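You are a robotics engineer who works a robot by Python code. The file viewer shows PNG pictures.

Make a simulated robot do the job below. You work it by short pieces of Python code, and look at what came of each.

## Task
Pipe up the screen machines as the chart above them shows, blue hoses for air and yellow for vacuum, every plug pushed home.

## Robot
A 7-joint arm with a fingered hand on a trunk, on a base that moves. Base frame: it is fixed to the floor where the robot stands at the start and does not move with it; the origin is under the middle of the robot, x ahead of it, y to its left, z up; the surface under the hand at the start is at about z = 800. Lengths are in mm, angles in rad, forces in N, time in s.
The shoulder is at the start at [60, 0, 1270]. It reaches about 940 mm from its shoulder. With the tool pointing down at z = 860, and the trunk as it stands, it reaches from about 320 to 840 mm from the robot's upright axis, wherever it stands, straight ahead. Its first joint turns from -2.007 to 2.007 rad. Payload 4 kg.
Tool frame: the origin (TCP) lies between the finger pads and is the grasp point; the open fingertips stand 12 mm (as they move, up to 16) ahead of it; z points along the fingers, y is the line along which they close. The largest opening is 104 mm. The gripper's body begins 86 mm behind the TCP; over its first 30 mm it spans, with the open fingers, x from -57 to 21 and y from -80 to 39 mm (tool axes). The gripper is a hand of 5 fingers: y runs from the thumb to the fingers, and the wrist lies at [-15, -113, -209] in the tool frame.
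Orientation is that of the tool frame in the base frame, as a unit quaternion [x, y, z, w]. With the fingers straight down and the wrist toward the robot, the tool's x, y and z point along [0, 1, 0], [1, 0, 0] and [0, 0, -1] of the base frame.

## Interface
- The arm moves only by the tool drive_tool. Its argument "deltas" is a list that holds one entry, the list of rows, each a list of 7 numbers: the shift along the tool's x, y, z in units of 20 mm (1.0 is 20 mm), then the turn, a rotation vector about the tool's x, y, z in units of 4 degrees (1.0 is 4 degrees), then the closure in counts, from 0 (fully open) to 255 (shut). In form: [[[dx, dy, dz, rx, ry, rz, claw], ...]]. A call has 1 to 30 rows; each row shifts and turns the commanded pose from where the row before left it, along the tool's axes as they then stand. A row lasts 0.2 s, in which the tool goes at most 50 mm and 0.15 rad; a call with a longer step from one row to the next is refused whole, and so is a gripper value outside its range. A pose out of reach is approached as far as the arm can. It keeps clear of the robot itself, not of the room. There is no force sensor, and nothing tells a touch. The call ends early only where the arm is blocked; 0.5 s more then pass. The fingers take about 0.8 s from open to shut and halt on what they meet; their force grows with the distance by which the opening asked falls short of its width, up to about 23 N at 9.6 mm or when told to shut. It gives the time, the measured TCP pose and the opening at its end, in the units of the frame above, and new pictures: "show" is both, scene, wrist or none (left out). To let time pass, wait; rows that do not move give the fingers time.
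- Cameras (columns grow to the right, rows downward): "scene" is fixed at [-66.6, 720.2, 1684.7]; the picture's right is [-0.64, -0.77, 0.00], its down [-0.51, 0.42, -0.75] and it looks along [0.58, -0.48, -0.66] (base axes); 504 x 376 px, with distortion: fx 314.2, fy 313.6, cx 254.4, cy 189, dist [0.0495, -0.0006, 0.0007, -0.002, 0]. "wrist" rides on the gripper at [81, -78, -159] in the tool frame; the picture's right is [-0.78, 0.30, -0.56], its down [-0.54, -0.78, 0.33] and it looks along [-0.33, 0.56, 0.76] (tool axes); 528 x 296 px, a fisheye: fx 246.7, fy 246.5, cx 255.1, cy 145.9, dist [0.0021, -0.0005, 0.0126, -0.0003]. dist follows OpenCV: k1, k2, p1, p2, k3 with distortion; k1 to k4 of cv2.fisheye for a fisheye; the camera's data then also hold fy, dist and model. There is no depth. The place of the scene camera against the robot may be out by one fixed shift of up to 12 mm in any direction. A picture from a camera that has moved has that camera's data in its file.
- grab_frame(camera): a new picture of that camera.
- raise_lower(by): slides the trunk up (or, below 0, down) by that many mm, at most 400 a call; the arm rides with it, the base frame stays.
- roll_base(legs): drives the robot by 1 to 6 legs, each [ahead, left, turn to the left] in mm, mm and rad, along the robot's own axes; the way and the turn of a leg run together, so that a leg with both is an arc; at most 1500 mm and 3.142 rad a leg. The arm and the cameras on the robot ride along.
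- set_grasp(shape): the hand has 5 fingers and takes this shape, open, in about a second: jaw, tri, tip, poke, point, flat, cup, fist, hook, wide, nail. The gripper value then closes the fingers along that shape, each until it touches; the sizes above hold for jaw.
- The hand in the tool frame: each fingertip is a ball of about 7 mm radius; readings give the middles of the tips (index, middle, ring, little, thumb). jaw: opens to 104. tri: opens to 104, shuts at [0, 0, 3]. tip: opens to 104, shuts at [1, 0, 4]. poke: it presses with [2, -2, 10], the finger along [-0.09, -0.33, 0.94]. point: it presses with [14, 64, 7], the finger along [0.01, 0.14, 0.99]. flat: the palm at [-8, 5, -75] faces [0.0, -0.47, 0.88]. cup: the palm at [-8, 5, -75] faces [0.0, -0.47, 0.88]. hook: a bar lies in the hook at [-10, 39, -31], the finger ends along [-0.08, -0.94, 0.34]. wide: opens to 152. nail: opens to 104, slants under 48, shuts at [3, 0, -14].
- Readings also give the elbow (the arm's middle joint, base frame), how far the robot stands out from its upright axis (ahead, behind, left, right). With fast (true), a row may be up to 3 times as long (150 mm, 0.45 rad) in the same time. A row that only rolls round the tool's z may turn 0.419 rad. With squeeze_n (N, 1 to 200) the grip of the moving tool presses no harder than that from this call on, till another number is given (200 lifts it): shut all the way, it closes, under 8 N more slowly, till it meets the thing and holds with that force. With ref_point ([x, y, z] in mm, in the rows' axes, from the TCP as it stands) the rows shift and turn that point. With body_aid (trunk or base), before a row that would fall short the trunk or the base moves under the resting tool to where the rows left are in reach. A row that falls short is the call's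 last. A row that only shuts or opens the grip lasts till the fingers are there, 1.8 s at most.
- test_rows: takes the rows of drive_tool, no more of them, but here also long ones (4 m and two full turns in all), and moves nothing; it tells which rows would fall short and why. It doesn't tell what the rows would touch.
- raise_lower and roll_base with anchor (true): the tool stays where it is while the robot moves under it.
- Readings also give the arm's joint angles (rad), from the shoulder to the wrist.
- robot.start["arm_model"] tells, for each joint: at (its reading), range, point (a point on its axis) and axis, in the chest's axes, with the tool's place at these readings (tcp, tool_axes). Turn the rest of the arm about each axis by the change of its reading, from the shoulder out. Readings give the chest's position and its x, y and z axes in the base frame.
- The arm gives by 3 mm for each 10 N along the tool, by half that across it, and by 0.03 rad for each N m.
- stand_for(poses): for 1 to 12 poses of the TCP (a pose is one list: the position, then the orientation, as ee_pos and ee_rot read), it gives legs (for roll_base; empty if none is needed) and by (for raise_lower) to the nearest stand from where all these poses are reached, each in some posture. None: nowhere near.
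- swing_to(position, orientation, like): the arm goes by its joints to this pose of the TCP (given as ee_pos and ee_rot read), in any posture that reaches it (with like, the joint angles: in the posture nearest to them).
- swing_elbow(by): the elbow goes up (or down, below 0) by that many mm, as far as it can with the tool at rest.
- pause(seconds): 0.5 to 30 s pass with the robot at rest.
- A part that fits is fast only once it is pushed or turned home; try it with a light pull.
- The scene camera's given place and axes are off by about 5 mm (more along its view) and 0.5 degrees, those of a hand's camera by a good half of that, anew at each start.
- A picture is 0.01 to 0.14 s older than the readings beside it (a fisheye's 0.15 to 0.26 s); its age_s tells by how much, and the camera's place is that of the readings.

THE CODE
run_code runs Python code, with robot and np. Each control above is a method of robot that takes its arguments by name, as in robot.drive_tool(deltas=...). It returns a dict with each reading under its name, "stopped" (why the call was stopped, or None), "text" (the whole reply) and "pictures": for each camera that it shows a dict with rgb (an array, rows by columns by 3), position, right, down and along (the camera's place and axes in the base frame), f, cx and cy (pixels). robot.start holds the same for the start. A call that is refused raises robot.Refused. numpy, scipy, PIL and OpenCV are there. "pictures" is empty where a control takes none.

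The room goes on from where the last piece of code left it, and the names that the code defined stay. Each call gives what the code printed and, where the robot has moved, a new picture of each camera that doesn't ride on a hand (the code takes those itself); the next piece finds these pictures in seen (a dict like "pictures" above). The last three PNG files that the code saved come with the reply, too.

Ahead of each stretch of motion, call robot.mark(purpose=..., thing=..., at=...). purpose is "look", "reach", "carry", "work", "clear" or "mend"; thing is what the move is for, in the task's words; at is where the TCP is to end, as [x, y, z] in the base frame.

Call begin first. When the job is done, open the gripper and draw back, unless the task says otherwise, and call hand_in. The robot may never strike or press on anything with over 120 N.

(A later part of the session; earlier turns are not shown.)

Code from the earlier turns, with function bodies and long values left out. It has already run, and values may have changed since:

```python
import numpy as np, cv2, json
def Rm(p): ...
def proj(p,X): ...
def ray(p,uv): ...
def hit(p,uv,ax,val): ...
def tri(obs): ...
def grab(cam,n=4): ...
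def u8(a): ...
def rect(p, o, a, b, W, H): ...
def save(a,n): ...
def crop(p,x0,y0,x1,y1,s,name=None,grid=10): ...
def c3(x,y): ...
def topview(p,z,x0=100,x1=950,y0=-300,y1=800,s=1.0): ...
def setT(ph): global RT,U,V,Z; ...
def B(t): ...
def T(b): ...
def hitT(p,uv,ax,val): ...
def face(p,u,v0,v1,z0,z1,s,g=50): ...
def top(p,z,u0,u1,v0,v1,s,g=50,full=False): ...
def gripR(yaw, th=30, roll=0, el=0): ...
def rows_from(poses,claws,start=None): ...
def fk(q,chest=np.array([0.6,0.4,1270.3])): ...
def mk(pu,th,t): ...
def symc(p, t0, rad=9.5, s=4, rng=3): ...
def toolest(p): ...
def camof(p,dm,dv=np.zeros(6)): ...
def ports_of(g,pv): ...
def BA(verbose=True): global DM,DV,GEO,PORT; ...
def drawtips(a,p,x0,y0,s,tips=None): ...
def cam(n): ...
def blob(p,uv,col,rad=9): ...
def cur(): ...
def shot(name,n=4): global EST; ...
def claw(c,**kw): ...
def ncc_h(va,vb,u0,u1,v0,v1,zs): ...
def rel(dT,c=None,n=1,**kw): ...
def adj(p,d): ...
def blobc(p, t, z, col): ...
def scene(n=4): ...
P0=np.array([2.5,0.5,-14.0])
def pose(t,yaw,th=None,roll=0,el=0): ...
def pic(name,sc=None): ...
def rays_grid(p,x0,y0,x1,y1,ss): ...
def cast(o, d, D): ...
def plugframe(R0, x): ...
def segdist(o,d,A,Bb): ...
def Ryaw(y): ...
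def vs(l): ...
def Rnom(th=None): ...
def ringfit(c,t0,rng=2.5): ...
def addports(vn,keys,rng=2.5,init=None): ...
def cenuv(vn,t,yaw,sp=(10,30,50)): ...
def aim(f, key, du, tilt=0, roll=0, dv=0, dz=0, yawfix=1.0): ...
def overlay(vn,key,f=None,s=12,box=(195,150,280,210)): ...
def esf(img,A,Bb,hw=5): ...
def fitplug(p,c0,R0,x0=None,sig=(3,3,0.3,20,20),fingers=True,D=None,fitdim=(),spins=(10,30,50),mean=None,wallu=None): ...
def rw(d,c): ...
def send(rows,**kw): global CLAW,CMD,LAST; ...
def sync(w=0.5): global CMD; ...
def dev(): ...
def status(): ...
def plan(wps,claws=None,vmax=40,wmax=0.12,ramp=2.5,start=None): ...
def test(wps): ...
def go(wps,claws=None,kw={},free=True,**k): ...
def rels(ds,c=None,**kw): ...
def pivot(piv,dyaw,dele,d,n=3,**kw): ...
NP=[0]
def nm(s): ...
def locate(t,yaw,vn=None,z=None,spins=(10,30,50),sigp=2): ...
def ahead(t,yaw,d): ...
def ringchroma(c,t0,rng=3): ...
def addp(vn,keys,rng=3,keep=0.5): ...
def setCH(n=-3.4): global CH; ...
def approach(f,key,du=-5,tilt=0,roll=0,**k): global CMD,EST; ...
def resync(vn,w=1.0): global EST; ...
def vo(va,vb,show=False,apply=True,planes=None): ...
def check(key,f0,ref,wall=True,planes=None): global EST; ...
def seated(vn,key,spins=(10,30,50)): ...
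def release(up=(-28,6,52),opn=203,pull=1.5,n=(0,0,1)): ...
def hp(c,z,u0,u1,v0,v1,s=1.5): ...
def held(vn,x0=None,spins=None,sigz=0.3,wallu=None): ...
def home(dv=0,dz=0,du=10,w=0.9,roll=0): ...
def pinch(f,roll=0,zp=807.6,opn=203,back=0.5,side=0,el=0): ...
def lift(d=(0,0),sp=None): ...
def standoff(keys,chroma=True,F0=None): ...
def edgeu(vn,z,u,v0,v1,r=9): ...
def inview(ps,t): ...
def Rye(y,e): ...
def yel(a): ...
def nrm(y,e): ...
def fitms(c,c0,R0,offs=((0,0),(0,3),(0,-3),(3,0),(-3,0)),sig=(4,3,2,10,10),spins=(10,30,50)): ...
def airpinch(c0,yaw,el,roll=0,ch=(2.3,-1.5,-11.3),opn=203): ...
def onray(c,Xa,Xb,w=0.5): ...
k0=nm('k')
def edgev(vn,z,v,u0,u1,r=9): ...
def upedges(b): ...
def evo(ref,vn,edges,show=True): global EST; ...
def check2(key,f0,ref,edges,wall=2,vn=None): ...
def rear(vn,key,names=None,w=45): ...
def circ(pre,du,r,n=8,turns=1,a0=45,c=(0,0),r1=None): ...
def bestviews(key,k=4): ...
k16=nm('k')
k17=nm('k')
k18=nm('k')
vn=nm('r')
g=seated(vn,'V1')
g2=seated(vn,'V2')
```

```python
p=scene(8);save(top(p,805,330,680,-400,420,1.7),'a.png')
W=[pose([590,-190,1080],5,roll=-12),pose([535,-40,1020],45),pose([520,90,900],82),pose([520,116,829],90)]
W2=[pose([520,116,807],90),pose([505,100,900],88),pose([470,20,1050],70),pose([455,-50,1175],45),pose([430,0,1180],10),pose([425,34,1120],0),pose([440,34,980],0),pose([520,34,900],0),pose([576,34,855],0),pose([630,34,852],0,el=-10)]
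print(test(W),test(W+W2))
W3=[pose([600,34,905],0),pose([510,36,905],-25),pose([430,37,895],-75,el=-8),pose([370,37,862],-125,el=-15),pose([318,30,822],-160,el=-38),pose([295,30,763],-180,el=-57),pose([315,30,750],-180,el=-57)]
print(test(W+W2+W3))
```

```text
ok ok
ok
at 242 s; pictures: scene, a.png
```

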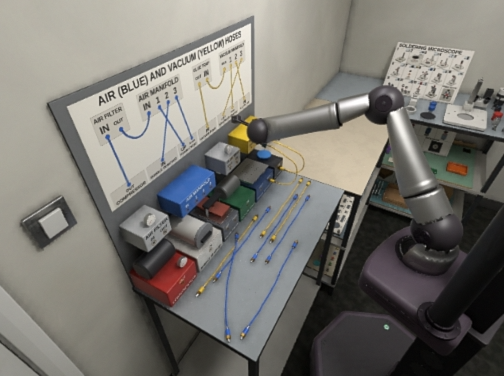

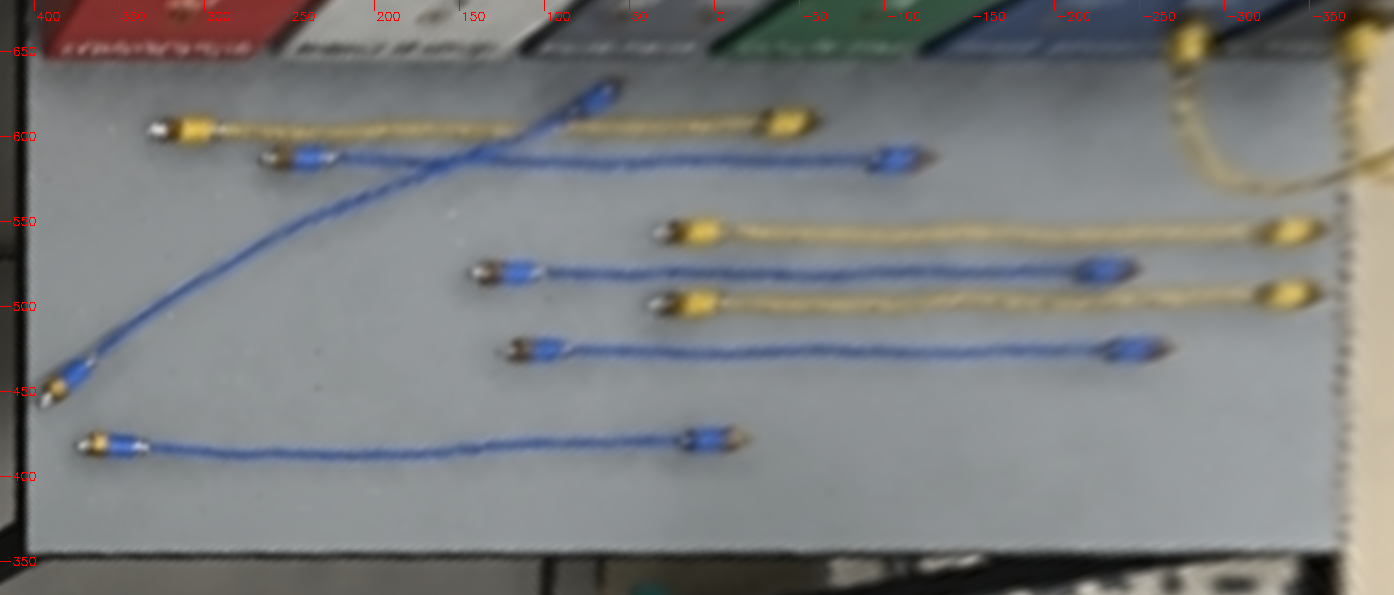

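```python
mk('reach','blue hose for DOWN',[520,116,808])
go(W,[203]*4,vmax=38,wmax=0.14)
f=locate([520,116],90);save(f['img'],'a.png');crop(cam(f'h{NP[0]}'),0,0,528,296,2,'b.png',grid=20)
```

```text
t 245.7 pinch [520.9 116.5 830.3] yaw 89.7 el 0.2 roll 0.4 gap 21.0 dev [0.9 0.5 1.3] [ 0.2   0.37 -0.28] q [0.319, 1.086, 0.993, 2.068, 0.735, -0.51, -0.979] [3.4, 17.9, -15.2] [2.3, -18.6, -14.6]
h52 plug [519.3 116.3 805.6] yaw 91.3 [ 0.3  0.7 -0.   1.3  0.4 26.5] cost 0.20
at 246 s; pictures: scene, a.png, b.png
```

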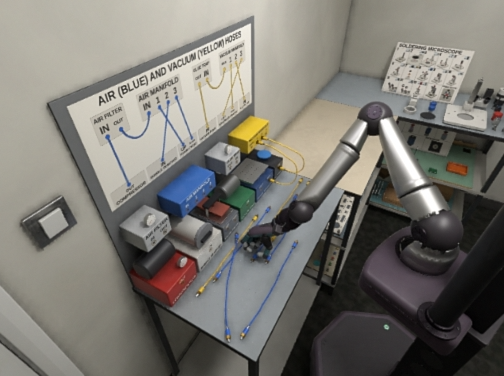

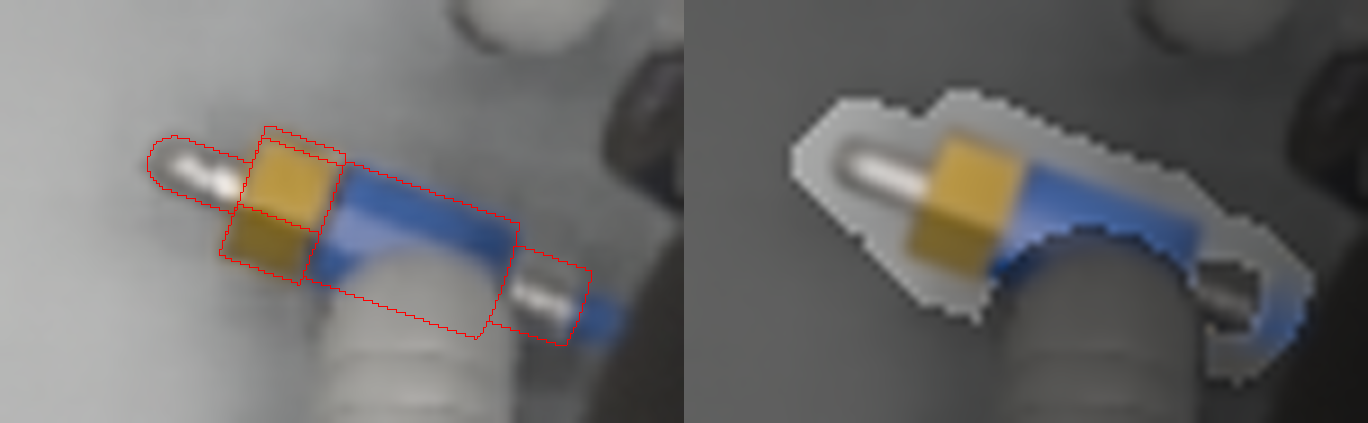

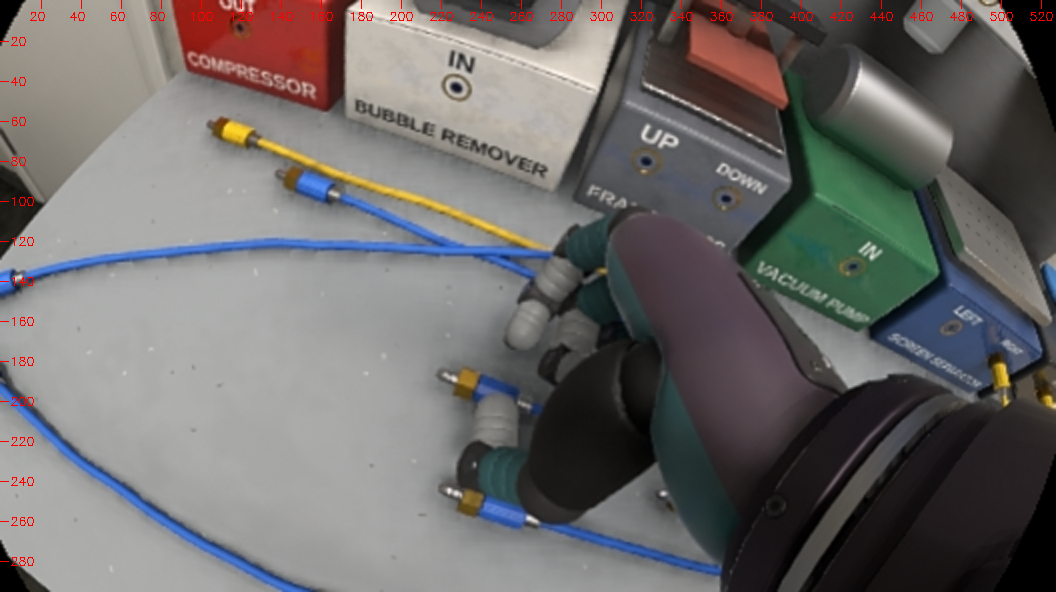

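```python
pinch(f,roll=3,opn=209,side=-1.0,back=1.0)
F=lift((0,-2))
```

```text
t 247.2 pinch [520.7 114.9 808.5] yaw 91.7 el -0.2 roll 2.9 gap 19.2 dev [ 0.4 -0.5  0.9] [-0.22 -0.08  0.41] q [0.286, 1.117, 0.935, 2.021, 0.761, -0.45, -1.031] [2.8, 16.1, -13.2] [2.8, -16.9, -15.3]
t 248.9 pinch [519.6 115.3 807.3] yaw 91.7 el -0.2 roll 2.9 gap 8.2 dev [-0.8 -0.  -0.3] [-0.22 -0.08  0.41] q [0.288, 1.119, 0.939, 2.025, 0.757, -0.454, -1.03] [4.0, 10.0, -14.0] [2.2, -13.2, -16.3]
t 250.0 pinch [520.  113.4 829.1] yaw 91.7 el -0.2 roll 2.9 gap 7.7 dev [-0.3  0.1 -0.5] [-0.22 -0.08  0.41] q [0.284, 1.031, 0.935, 2.037, 0.833, -0.401, -1.04] [4.0, 10.0, -14.0] [2.4, -13.3, -15.7]
c53 x [-1.1 -0.8  0.1  0.6  0.9 29.2] sd [0.5 0.9] cost 0.30 tip [516.8 139.4 826.2] centre [517.8 113.4 825.8] yaw 92.2 el 0.8
at 250 s; pictures: scene, a.png
```

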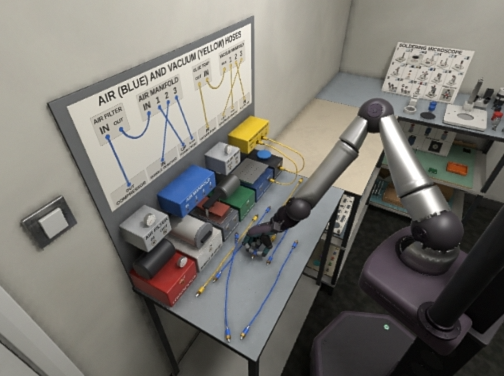

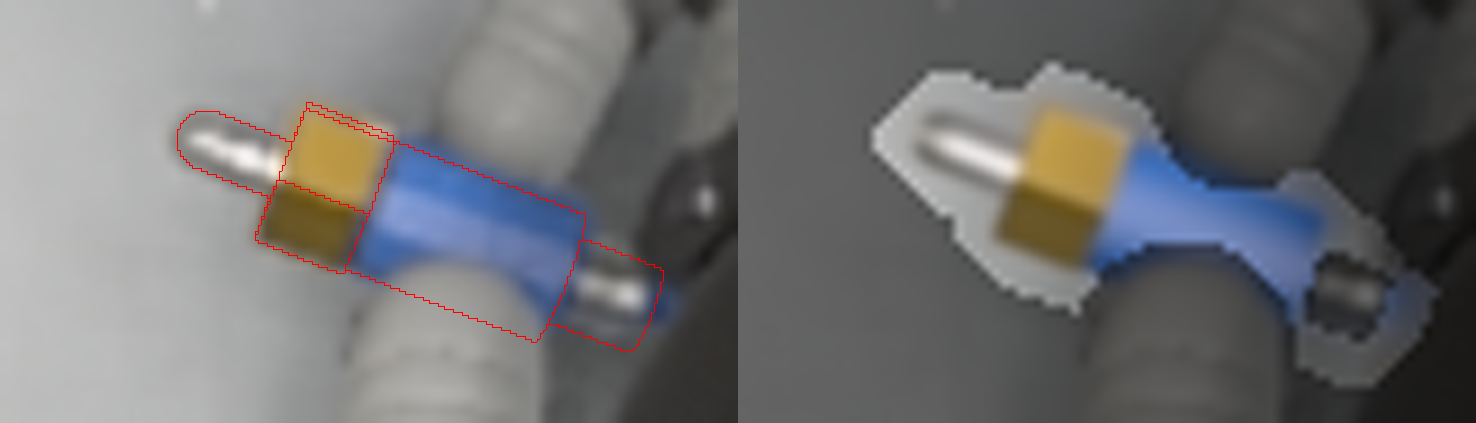

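```python
sync(1.0)
mk('carry','blue hose plug to the DOWN port',[576,34,855])
go([pose([520,100,900],91),pose([520,58,1020],90,el=8),pose([520,-5,1130],88,el=18),pose([508,-50,1192],70,el=25),pose([452,-12,1198],32,el=25),pose([405,30,1180],3,el=25)],kw=dict(squeeze_n=20),vmax=32,wmax=0.11,ramp=4)
p=scene(3);save(crop(p,180,60,420,300,4,grid=20),'c.png')
```

```text
t 257.4 pinch [ 403.6   28.7 1179.9] yaw 3.0 el 25.4 roll 0.0 gap 6.2 dev [-1.4 -1.3 -0.1] [ 0.03 -0.37 -0.04] q [1.04, 0.422, 2.353, 2.147, 1.881, -1.632, -0.152] [3.6, 9.3, -13.9] [3.3, -12.1, -14.4]
at 259 s; pictures: scene, c.png
```

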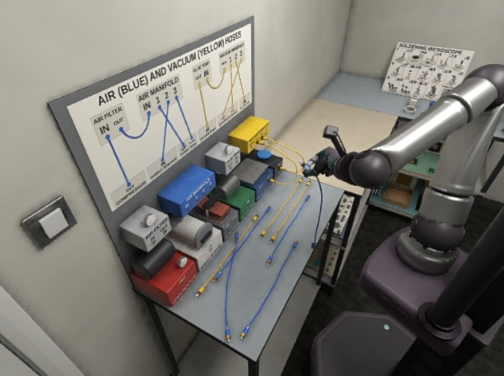

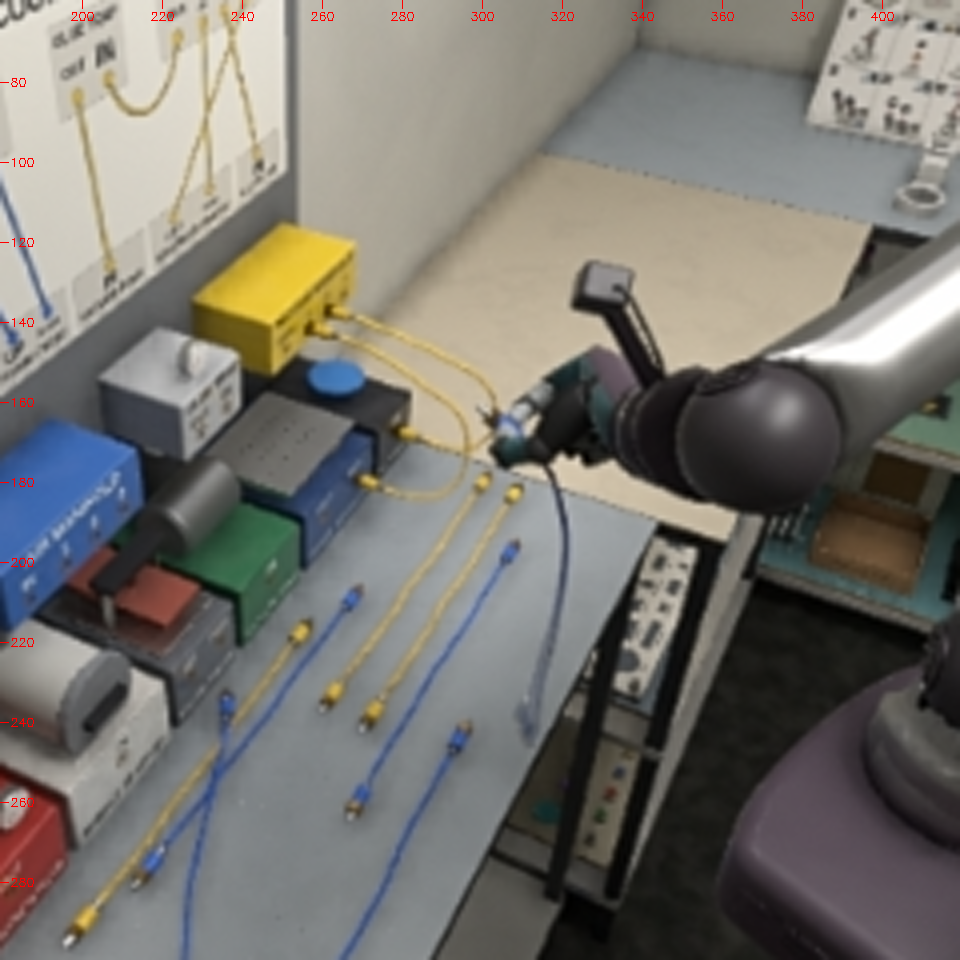

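```python
t=hitT(p,(311,240),1,29);print(t.round(0))
assert t[0]<343
go([pose([408,34,1075],0,el=20),pose([480,34,958],0,el=8),pose([543,34,887],0),pose([576,34,855],0,el=-3)],vmax=30,ramp=3.5)
s,F=standoff(['DOWN','UP'],F0=F)
```

```text
[358.  29. 892.]
Traceback (most recent call last):
  File "code132", line 2, in <module>
    assert t[0]<343
           ^^^^^^^^
AssertionError
at 259 s; pictures: none, as the robot has not moved
```

```python
vn=nm('c');shot(vn);F=held(vn,F['x']+[0,0,0,0,8,0],spins=(F['x'][5],F['x'][5]+20,F['x'][5]-20));save(F['img'],'a.png')
ims=[]
for i in range(4):
    p=scene(1);ims.append(crop(p,290,150,340,260,6,grid=10))
save(np.hstack(ims),'c.png')
```

```text
c54 x [-0.5 -0.6 -0.   0.8  4.  28.4] sd [0.3 0.6] cost 0.59 tip [ 427.6   32.8 1189.8] centre [ 405.    31.2 1177. ] yaw 3.8 el 29.3
at 262 s; pictures: a.png, c.png
```

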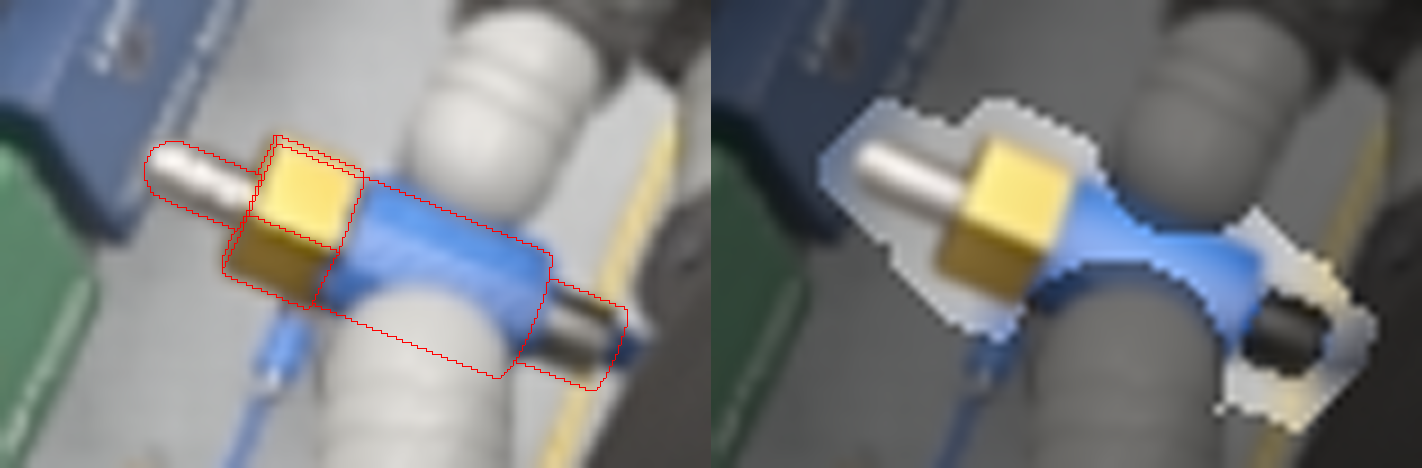

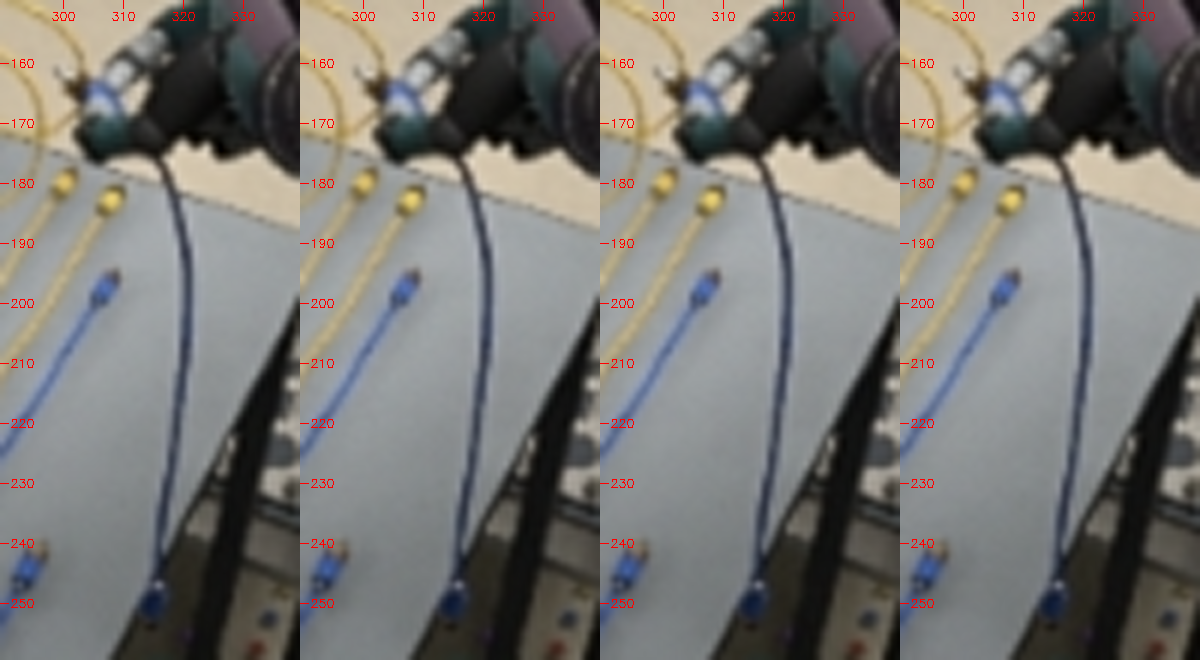

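```python
print(hitT(p,(315,250),1,29).round(0))
go([pose([408,34,1075],0,el=20),pose([480,34,958],0,el=8),pose([543,34,887],0),pose([576,34,855],0,el=-3)],vmax=30,ramp=3.5)
s,F=standoff(['DOWN','UP'],F0=F)
```

```text
[340.  29. 852.]
t 266.1 pinch [575.   33.9 854.8] yaw -0.2 el -2.8 roll 0.0 gap 6.1 dev [-1.  -0.1 -0.2] [ 0.01 -0.19 -0.18] q [-0.105, 1.07, 0.913, 1.669, 1.564, -1.454, -0.187] [5.3, 8.6, -14.2] [3.5, -12.1, -14.0]
s55 DOWN 0.46 [ 0.5 -0.3]; UP 0.28 [ 0.6 -0.5]
[ 0.1  0.3 -0. ] [('DOWN', [0.1, 0.0]), ('UP', [0.0, -0.1])] [ 645.3  848.9  706.1 1012.8]
s55 x [ 0.6 -0.5 -0.1  0.9  9.4 24.4] sd [0.5 0.7] cost 0.43 tip [602.9  37.4 854.9] centre [577.1  37.  851.9] yaw 0.8 el 6.7
at 267 s; pictures: scene, b.png, a.png
```

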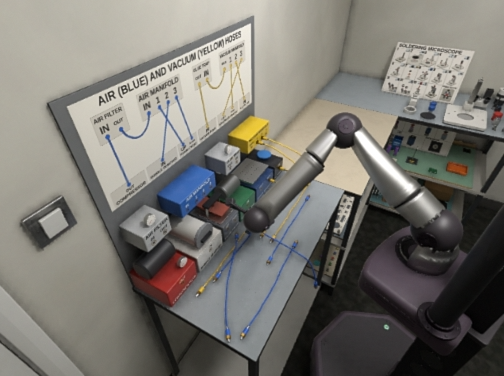

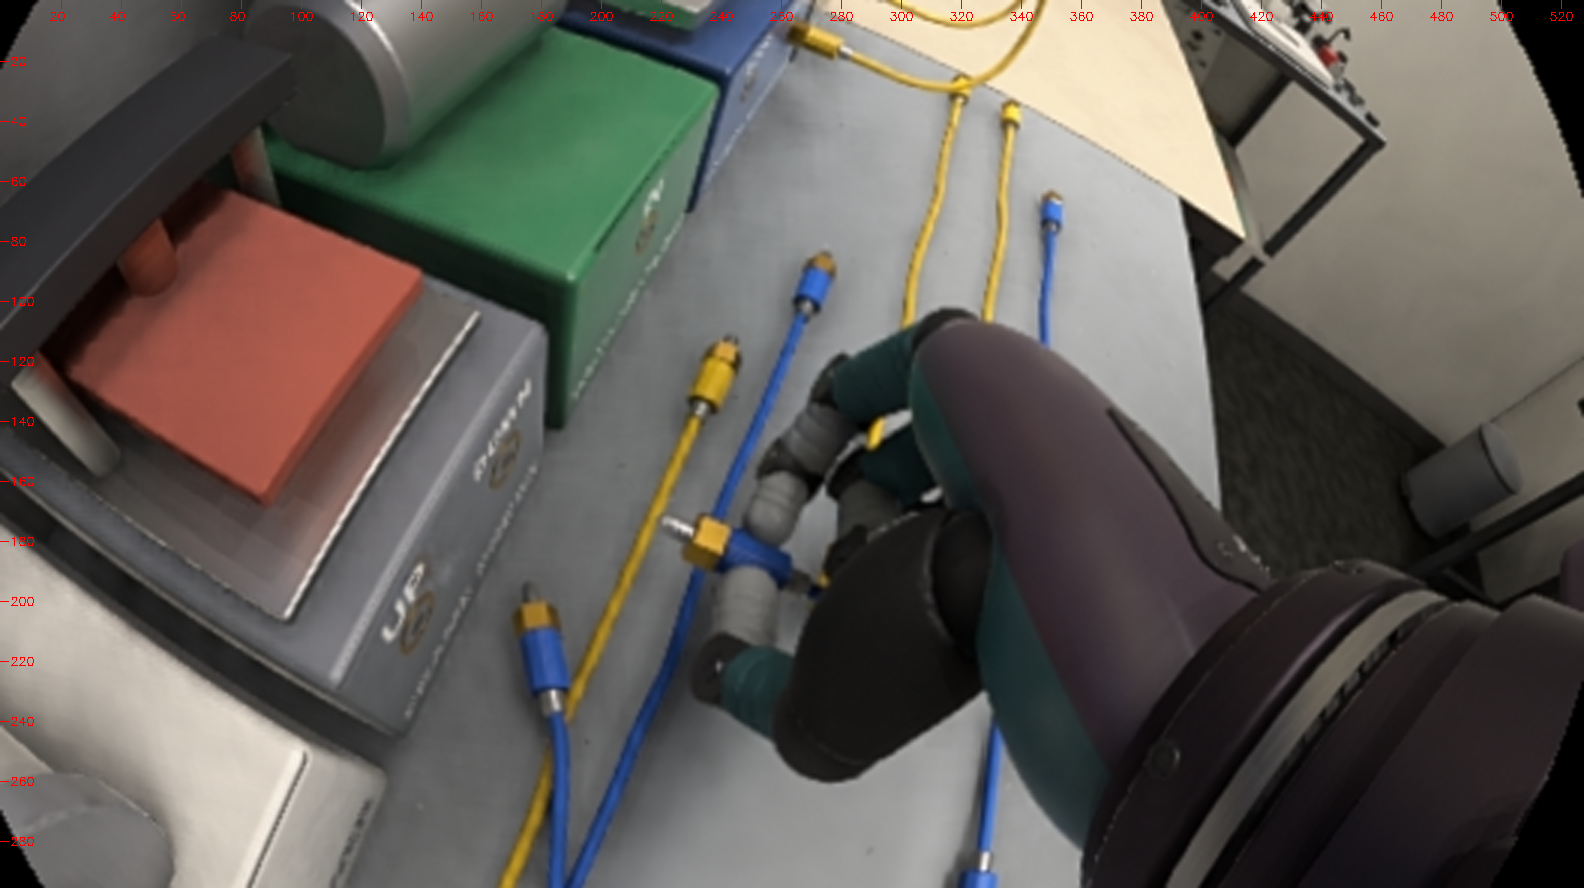

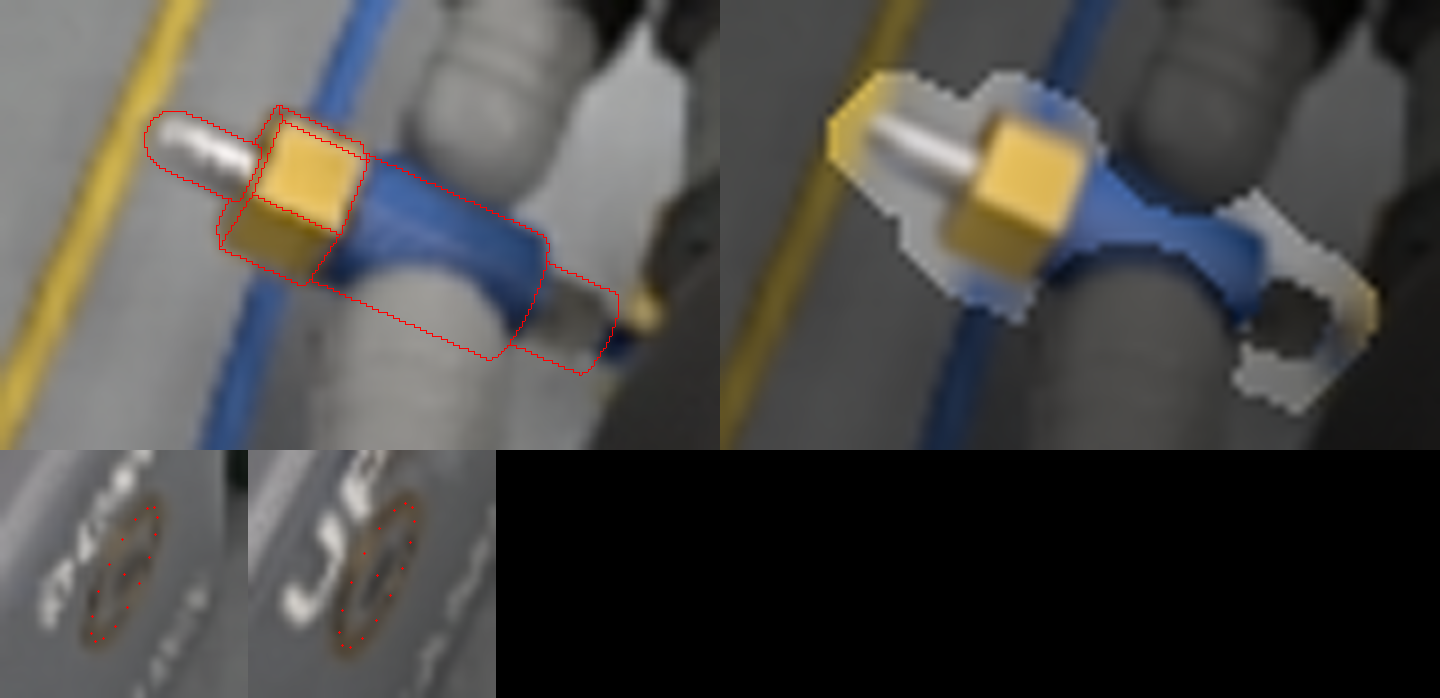

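```python
mk('work','push the blue plug into DOWN',[628,34,852])
approach(F,'DOWN',du=-5.5,tilt=0)
F=check('DOWN',F,s);k0=F['vn']
print([round(edgeu(n_,878,645,10,110)[0],2) for n_ in (s,k0)])
save(vs([top(cam(n_),878,600,720,-130,150,2.5,g=20) for n_ in (s,k0)]),'b.png')
```

```text
t 268.1 pinch [612.5  33.3 851.2] yaw -0.7 el -9.7 roll -0.1 gap 6.1 dev [-0.3 -1.  -1.4] [0.06 0.24 0.18] q [-0.138, 1.148, 0.922, 1.443, 1.628, -1.513, -0.414] [5.3, 8.6, -14.2] [3.5, -12.1, -14.0]
vo 4 pts, inl 62 d [ 0.3  0.  -0. ] [ 0. -0. -0.] sd [0.4 0.9 0.7]
k56 x [ 0.5 -0.3 -0.1  1.   8.9 26.1] sd [0.4 0.8] cost 0.46 tip [639.2  36.3 847.1] centre [613.2  36.2 847.4] yaw 0.2 el -0.7
   tip-port [-6.2 -0.5 -1.8] centre-port [-32.2  -0.6  -1.4] dev [-0.5 -0.5 -1.1]
[np.float64(646.1), np.float64(647.92)]
at 268 s; pictures: scene, a.png, b.png
```

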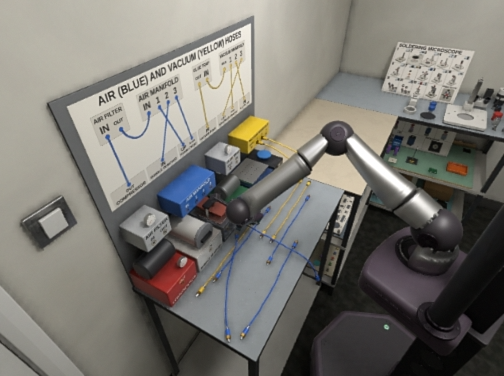

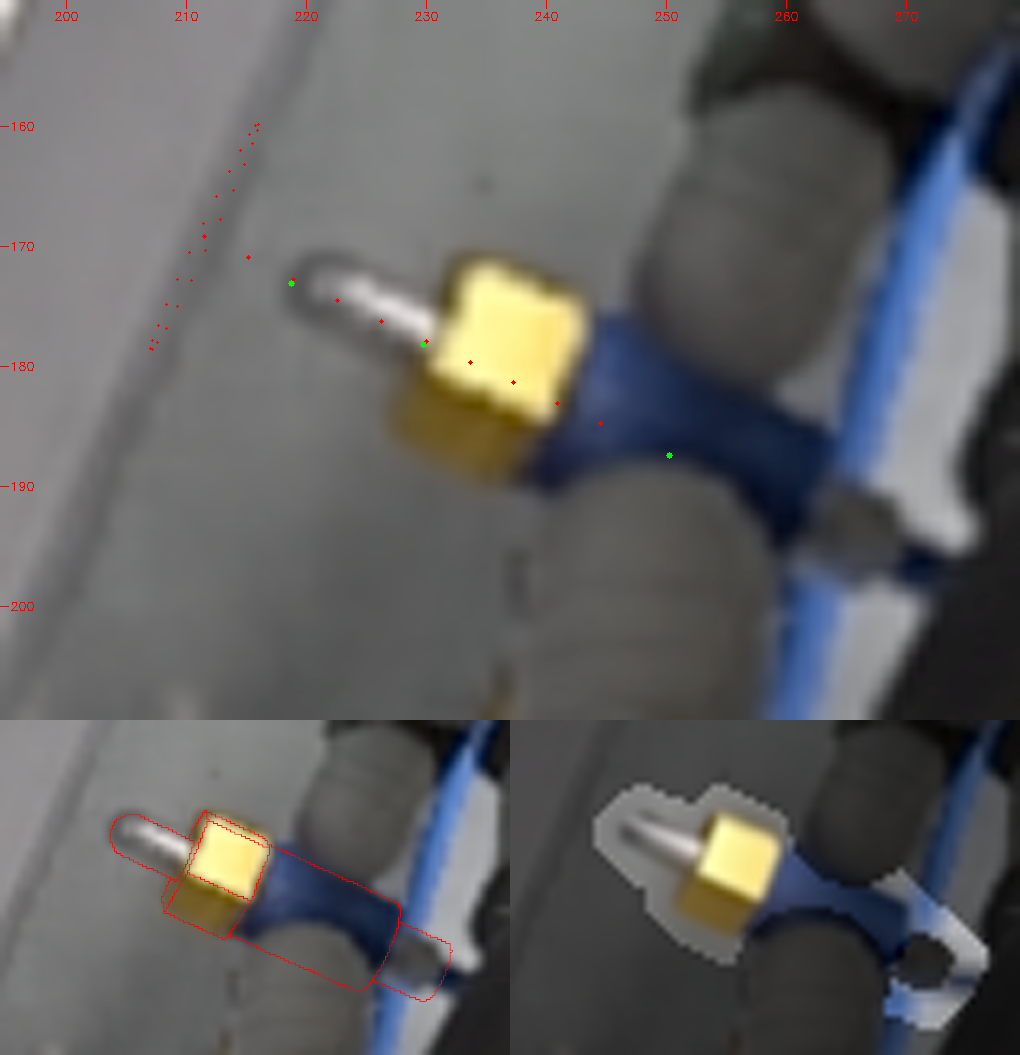

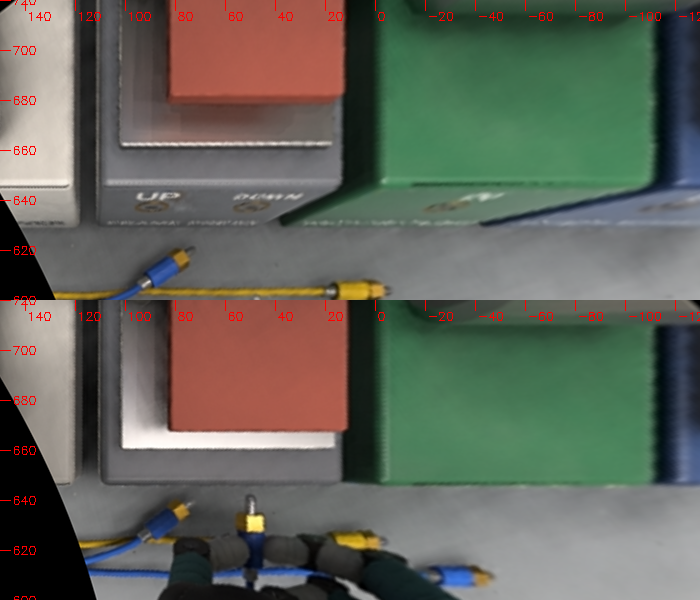

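```python
LE={'DOWN':[('u',878,646,-90,-20),('v',878,110.5,650,660),('v',878,12.5,648,660),('v',878,-111,650,700),('v',878,120,650,700)]}
F=check2('DOWN',F,s,LE['DOWN'],vn=k0)
e=F['e'];ce=T(F['c']-PORT['DOWN']);cv,cz=-(0.7*e[1]+0.3*ce[1]),-(0.7*e[2]+0.3*ce[2]);print(cv,cz)
assert abs(cv)<2.5 and abs(cz)<2.8
rels([[1,cv,cz],[3,0,0],[4,0,0],[-e[0]-2.5,0.6,0],[0,0,0]])
F=check2('DOWN',F,k0,LE['DOWN']);k1=F['vn'];rear(k1,'DOWN',[k0,k1])
```

```text
evo [1.6 0.3 0.5] res [ 0.1  0.8 -0.5  0.1 -0.3]
k56 x [ 0.4 -0.2 -0.1  0.6  7.9 26.3] sd [0.4 0.7] cost 0.47 tip [640.5  36.7 847.2] centre [614.5  36.7 847.9] yaw -0.2 el -1.7
   tip-port [-4.8 -0.1 -1.7] centre-port [-30.8  -0.   -0.9] dev [ 1.   0.  -0.6]
0.093768769615656 1.4749911507110367
t 270.0 pinch [620.8  36.  852.5] yaw -0.7 el -9.5 roll -0.0 gap 6.2 dev [-2.3  1.3 -1.2] [0.13 0.04 0.13] q [-0.15, 1.157, 0.92, 1.405, 1.628, -1.515, -0.436] [3.8, 9.5, -13.7] [4.5, -10.8, -14.9]
evo [-0.2 -1.9  0.3] res [-0.   0.3  0.3 -0.3 -0.5]
k57 x [-0.5 -0.9 -0.1 -1.7  5.8 28. ] sd [0.4 0.7] cost 0.51 tip [647.7  36.3 847.5] centre [621.8  37.5 849.2] yaw -2.4 el -3.8
   tip-port [ 2.3 -0.4 -1.4] centre-port [-23.6   0.7   0.3] dev [-1.2  0.6 -0.9]
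at 270 s; pictures: scene, a.png, b.png
```

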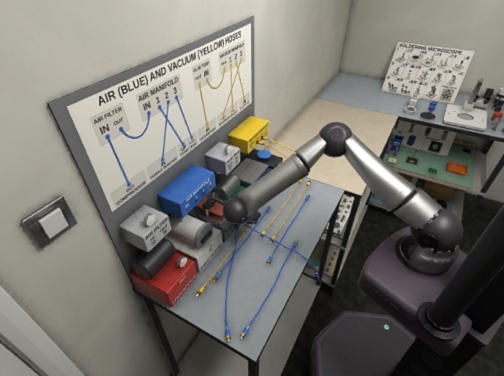

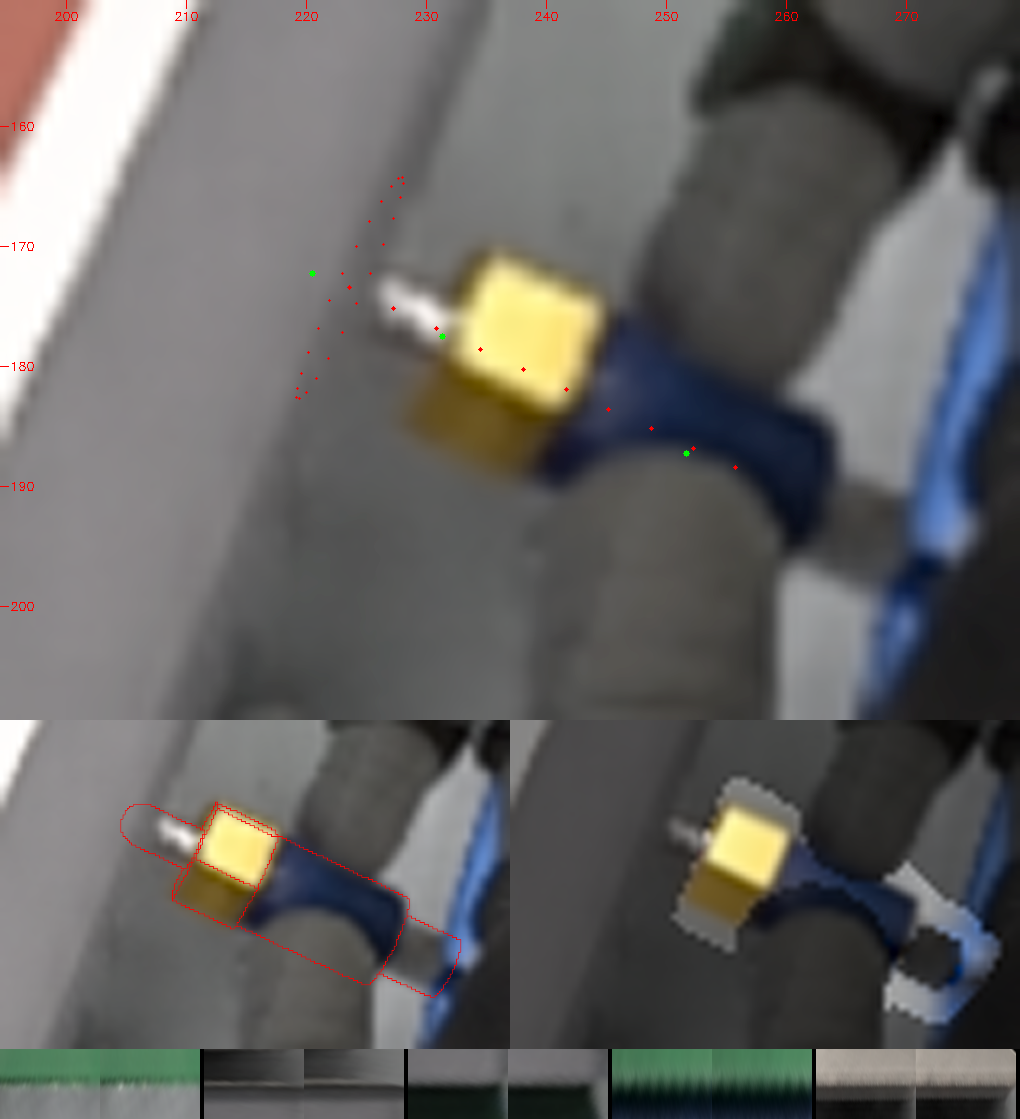

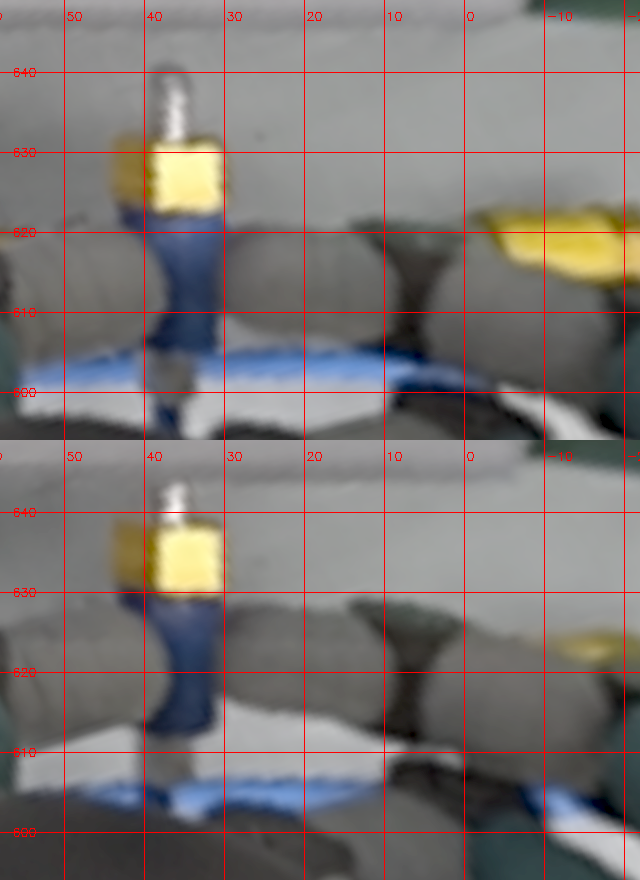

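```python
def home2(du=10.5,dv=0,dz=0,roll=0,amp=1.0):
    P=np.array([(0,0,0),(.2,0,0),(.4,.5,0),(.56,1.2,.6),(.66,2.2,.9),(.75,2.8,0),(.83,2.2,-.9),(.9,1.0,-.9),(.97,.4,0),(1,1.0,.7),(1,1.2,0),(1,1.2,0)],float)
    r=np.radians(-roll);L=np.array([np.cos(r),-np.sin(r)]);N=np.array([np.sin(r),np.cos(r)])
    Q=np.c_[P[:,0]*du,amp*(np.outer(P[:,1],L)+np.outer(P[:,2],N))];Q[1:,1:]+=[dv,dz];rels(np.diff(Q,axis=0))
home2(10.5,-0.3,0)
F=check2('DOWN',F,k0,LE['DOWN']);k2=F['vn'];rear(k2,'DOWN',[k1,k2])
```

```text
t 272.5 pinch [629.4  36.1 852.5] yaw -0.7 el -9.7 roll -0.1 gap 6.2 dev [-4.1  0.6 -1.2] [0.04 0.17 0.12] q [-0.164, 1.173, 0.913, 1.361, 1.627, -1.518, -0.463] [3.6, 8.5, -13.7] [2.6, -10.9, -15.2]
evo [-0.3 -0.3 -0. ] res [-0.   0.4  0.  -0.  -0.5]
k58 x [-2.8 -1.3  0.1 -3.6  6.7 29.5] sd [0.9 1.6] cost 0.56 tip [654.9  36.  848.8] centre [629.   37.9 850.1] yaw -4.3 el -2.8
   tip-port [ 9.5 -0.8 -0.1] centre-port [-16.4   1.1   1.2] dev [-2.2  0.7 -0.7]
at 273 s; pictures: scene, a.png, b.png
```

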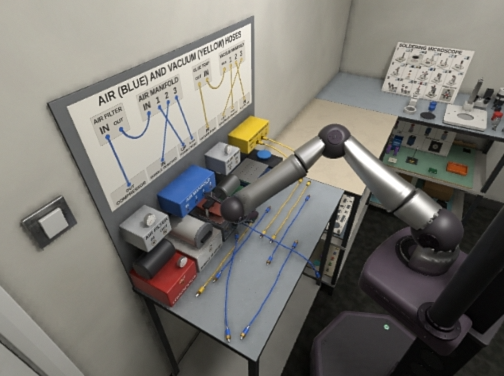

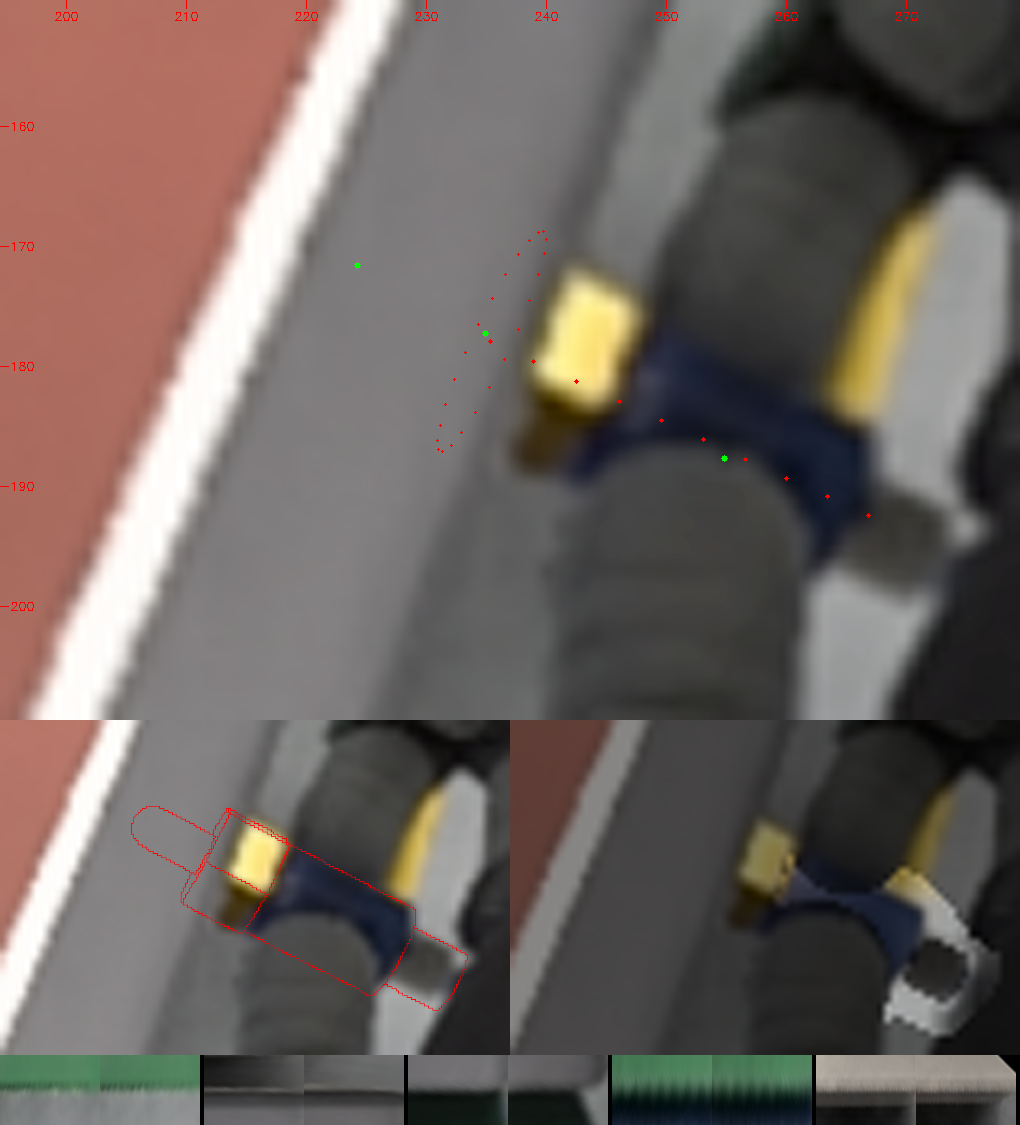

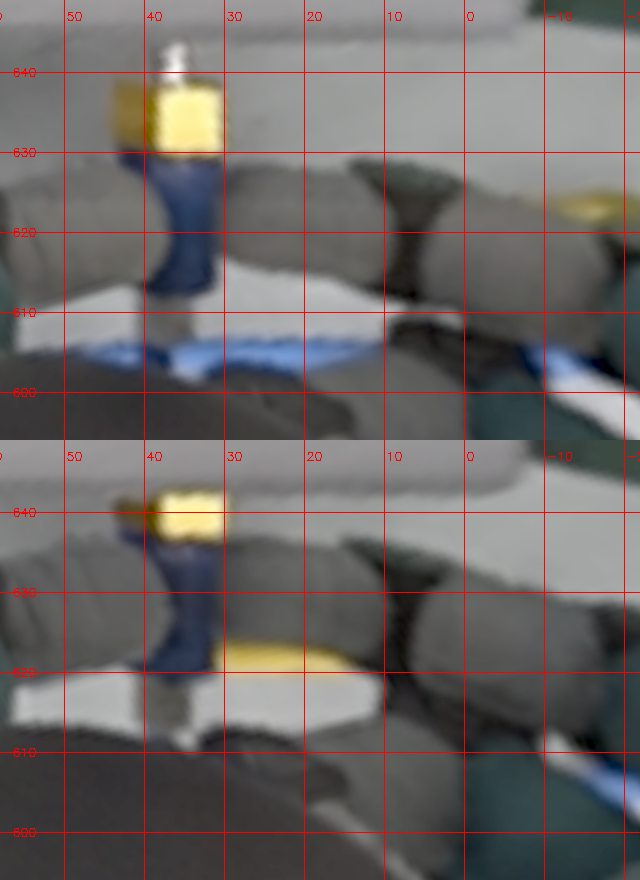

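```python
mk('clear','blue plug in DOWN',[600,40,902])
release(up=(-26,6,48))
vn=nm('r');shot(vn);evo(k0,vn,LE['DOWN']);g=seated(vn,'DOWN');save(g['img'],'a.png')
p=scene(8);save(crop(p,280,235,340,300,14,grid=5),'c.png')
```

```text
t 273.3 pinch [629.3  36.5 851.9] yaw -0.7 el -9.4 roll -0.0 gap 6.1 dev [-0.6  0.7 -1.5] [ 0.11 -0.08  0.13] q [-0.161, 1.169, 0.915, 1.37, 1.625, -1.515, -0.454] [3.6, 8.5, -13.7] [3.4, -10.5, -15.6]
t 275.0 pinch [604.   42.  902.4] yaw -0.7 el -9.5 roll -0.0 gap 21.2 dev [-0.3  0.2  1. ] [0.13 0.04 0.13] q [-0.126, 1.052, 0.972, 1.47, 1.695, -1.567, -0.447] [2.8, 18.3, -13.8] [1.9, -18.2, -15.1]
evo [ 0.1 -0.7 -1.1] res [ 0.  -0.5  1.  -0.1 -0.2]
r59 DOWN centre-port [-15.7   1.1   0. ] [ 1.3  1.1  0.  -2.2 -0.4 31.7] cost 0.40
at 275 s; pictures: scene, a.png, c.png
```

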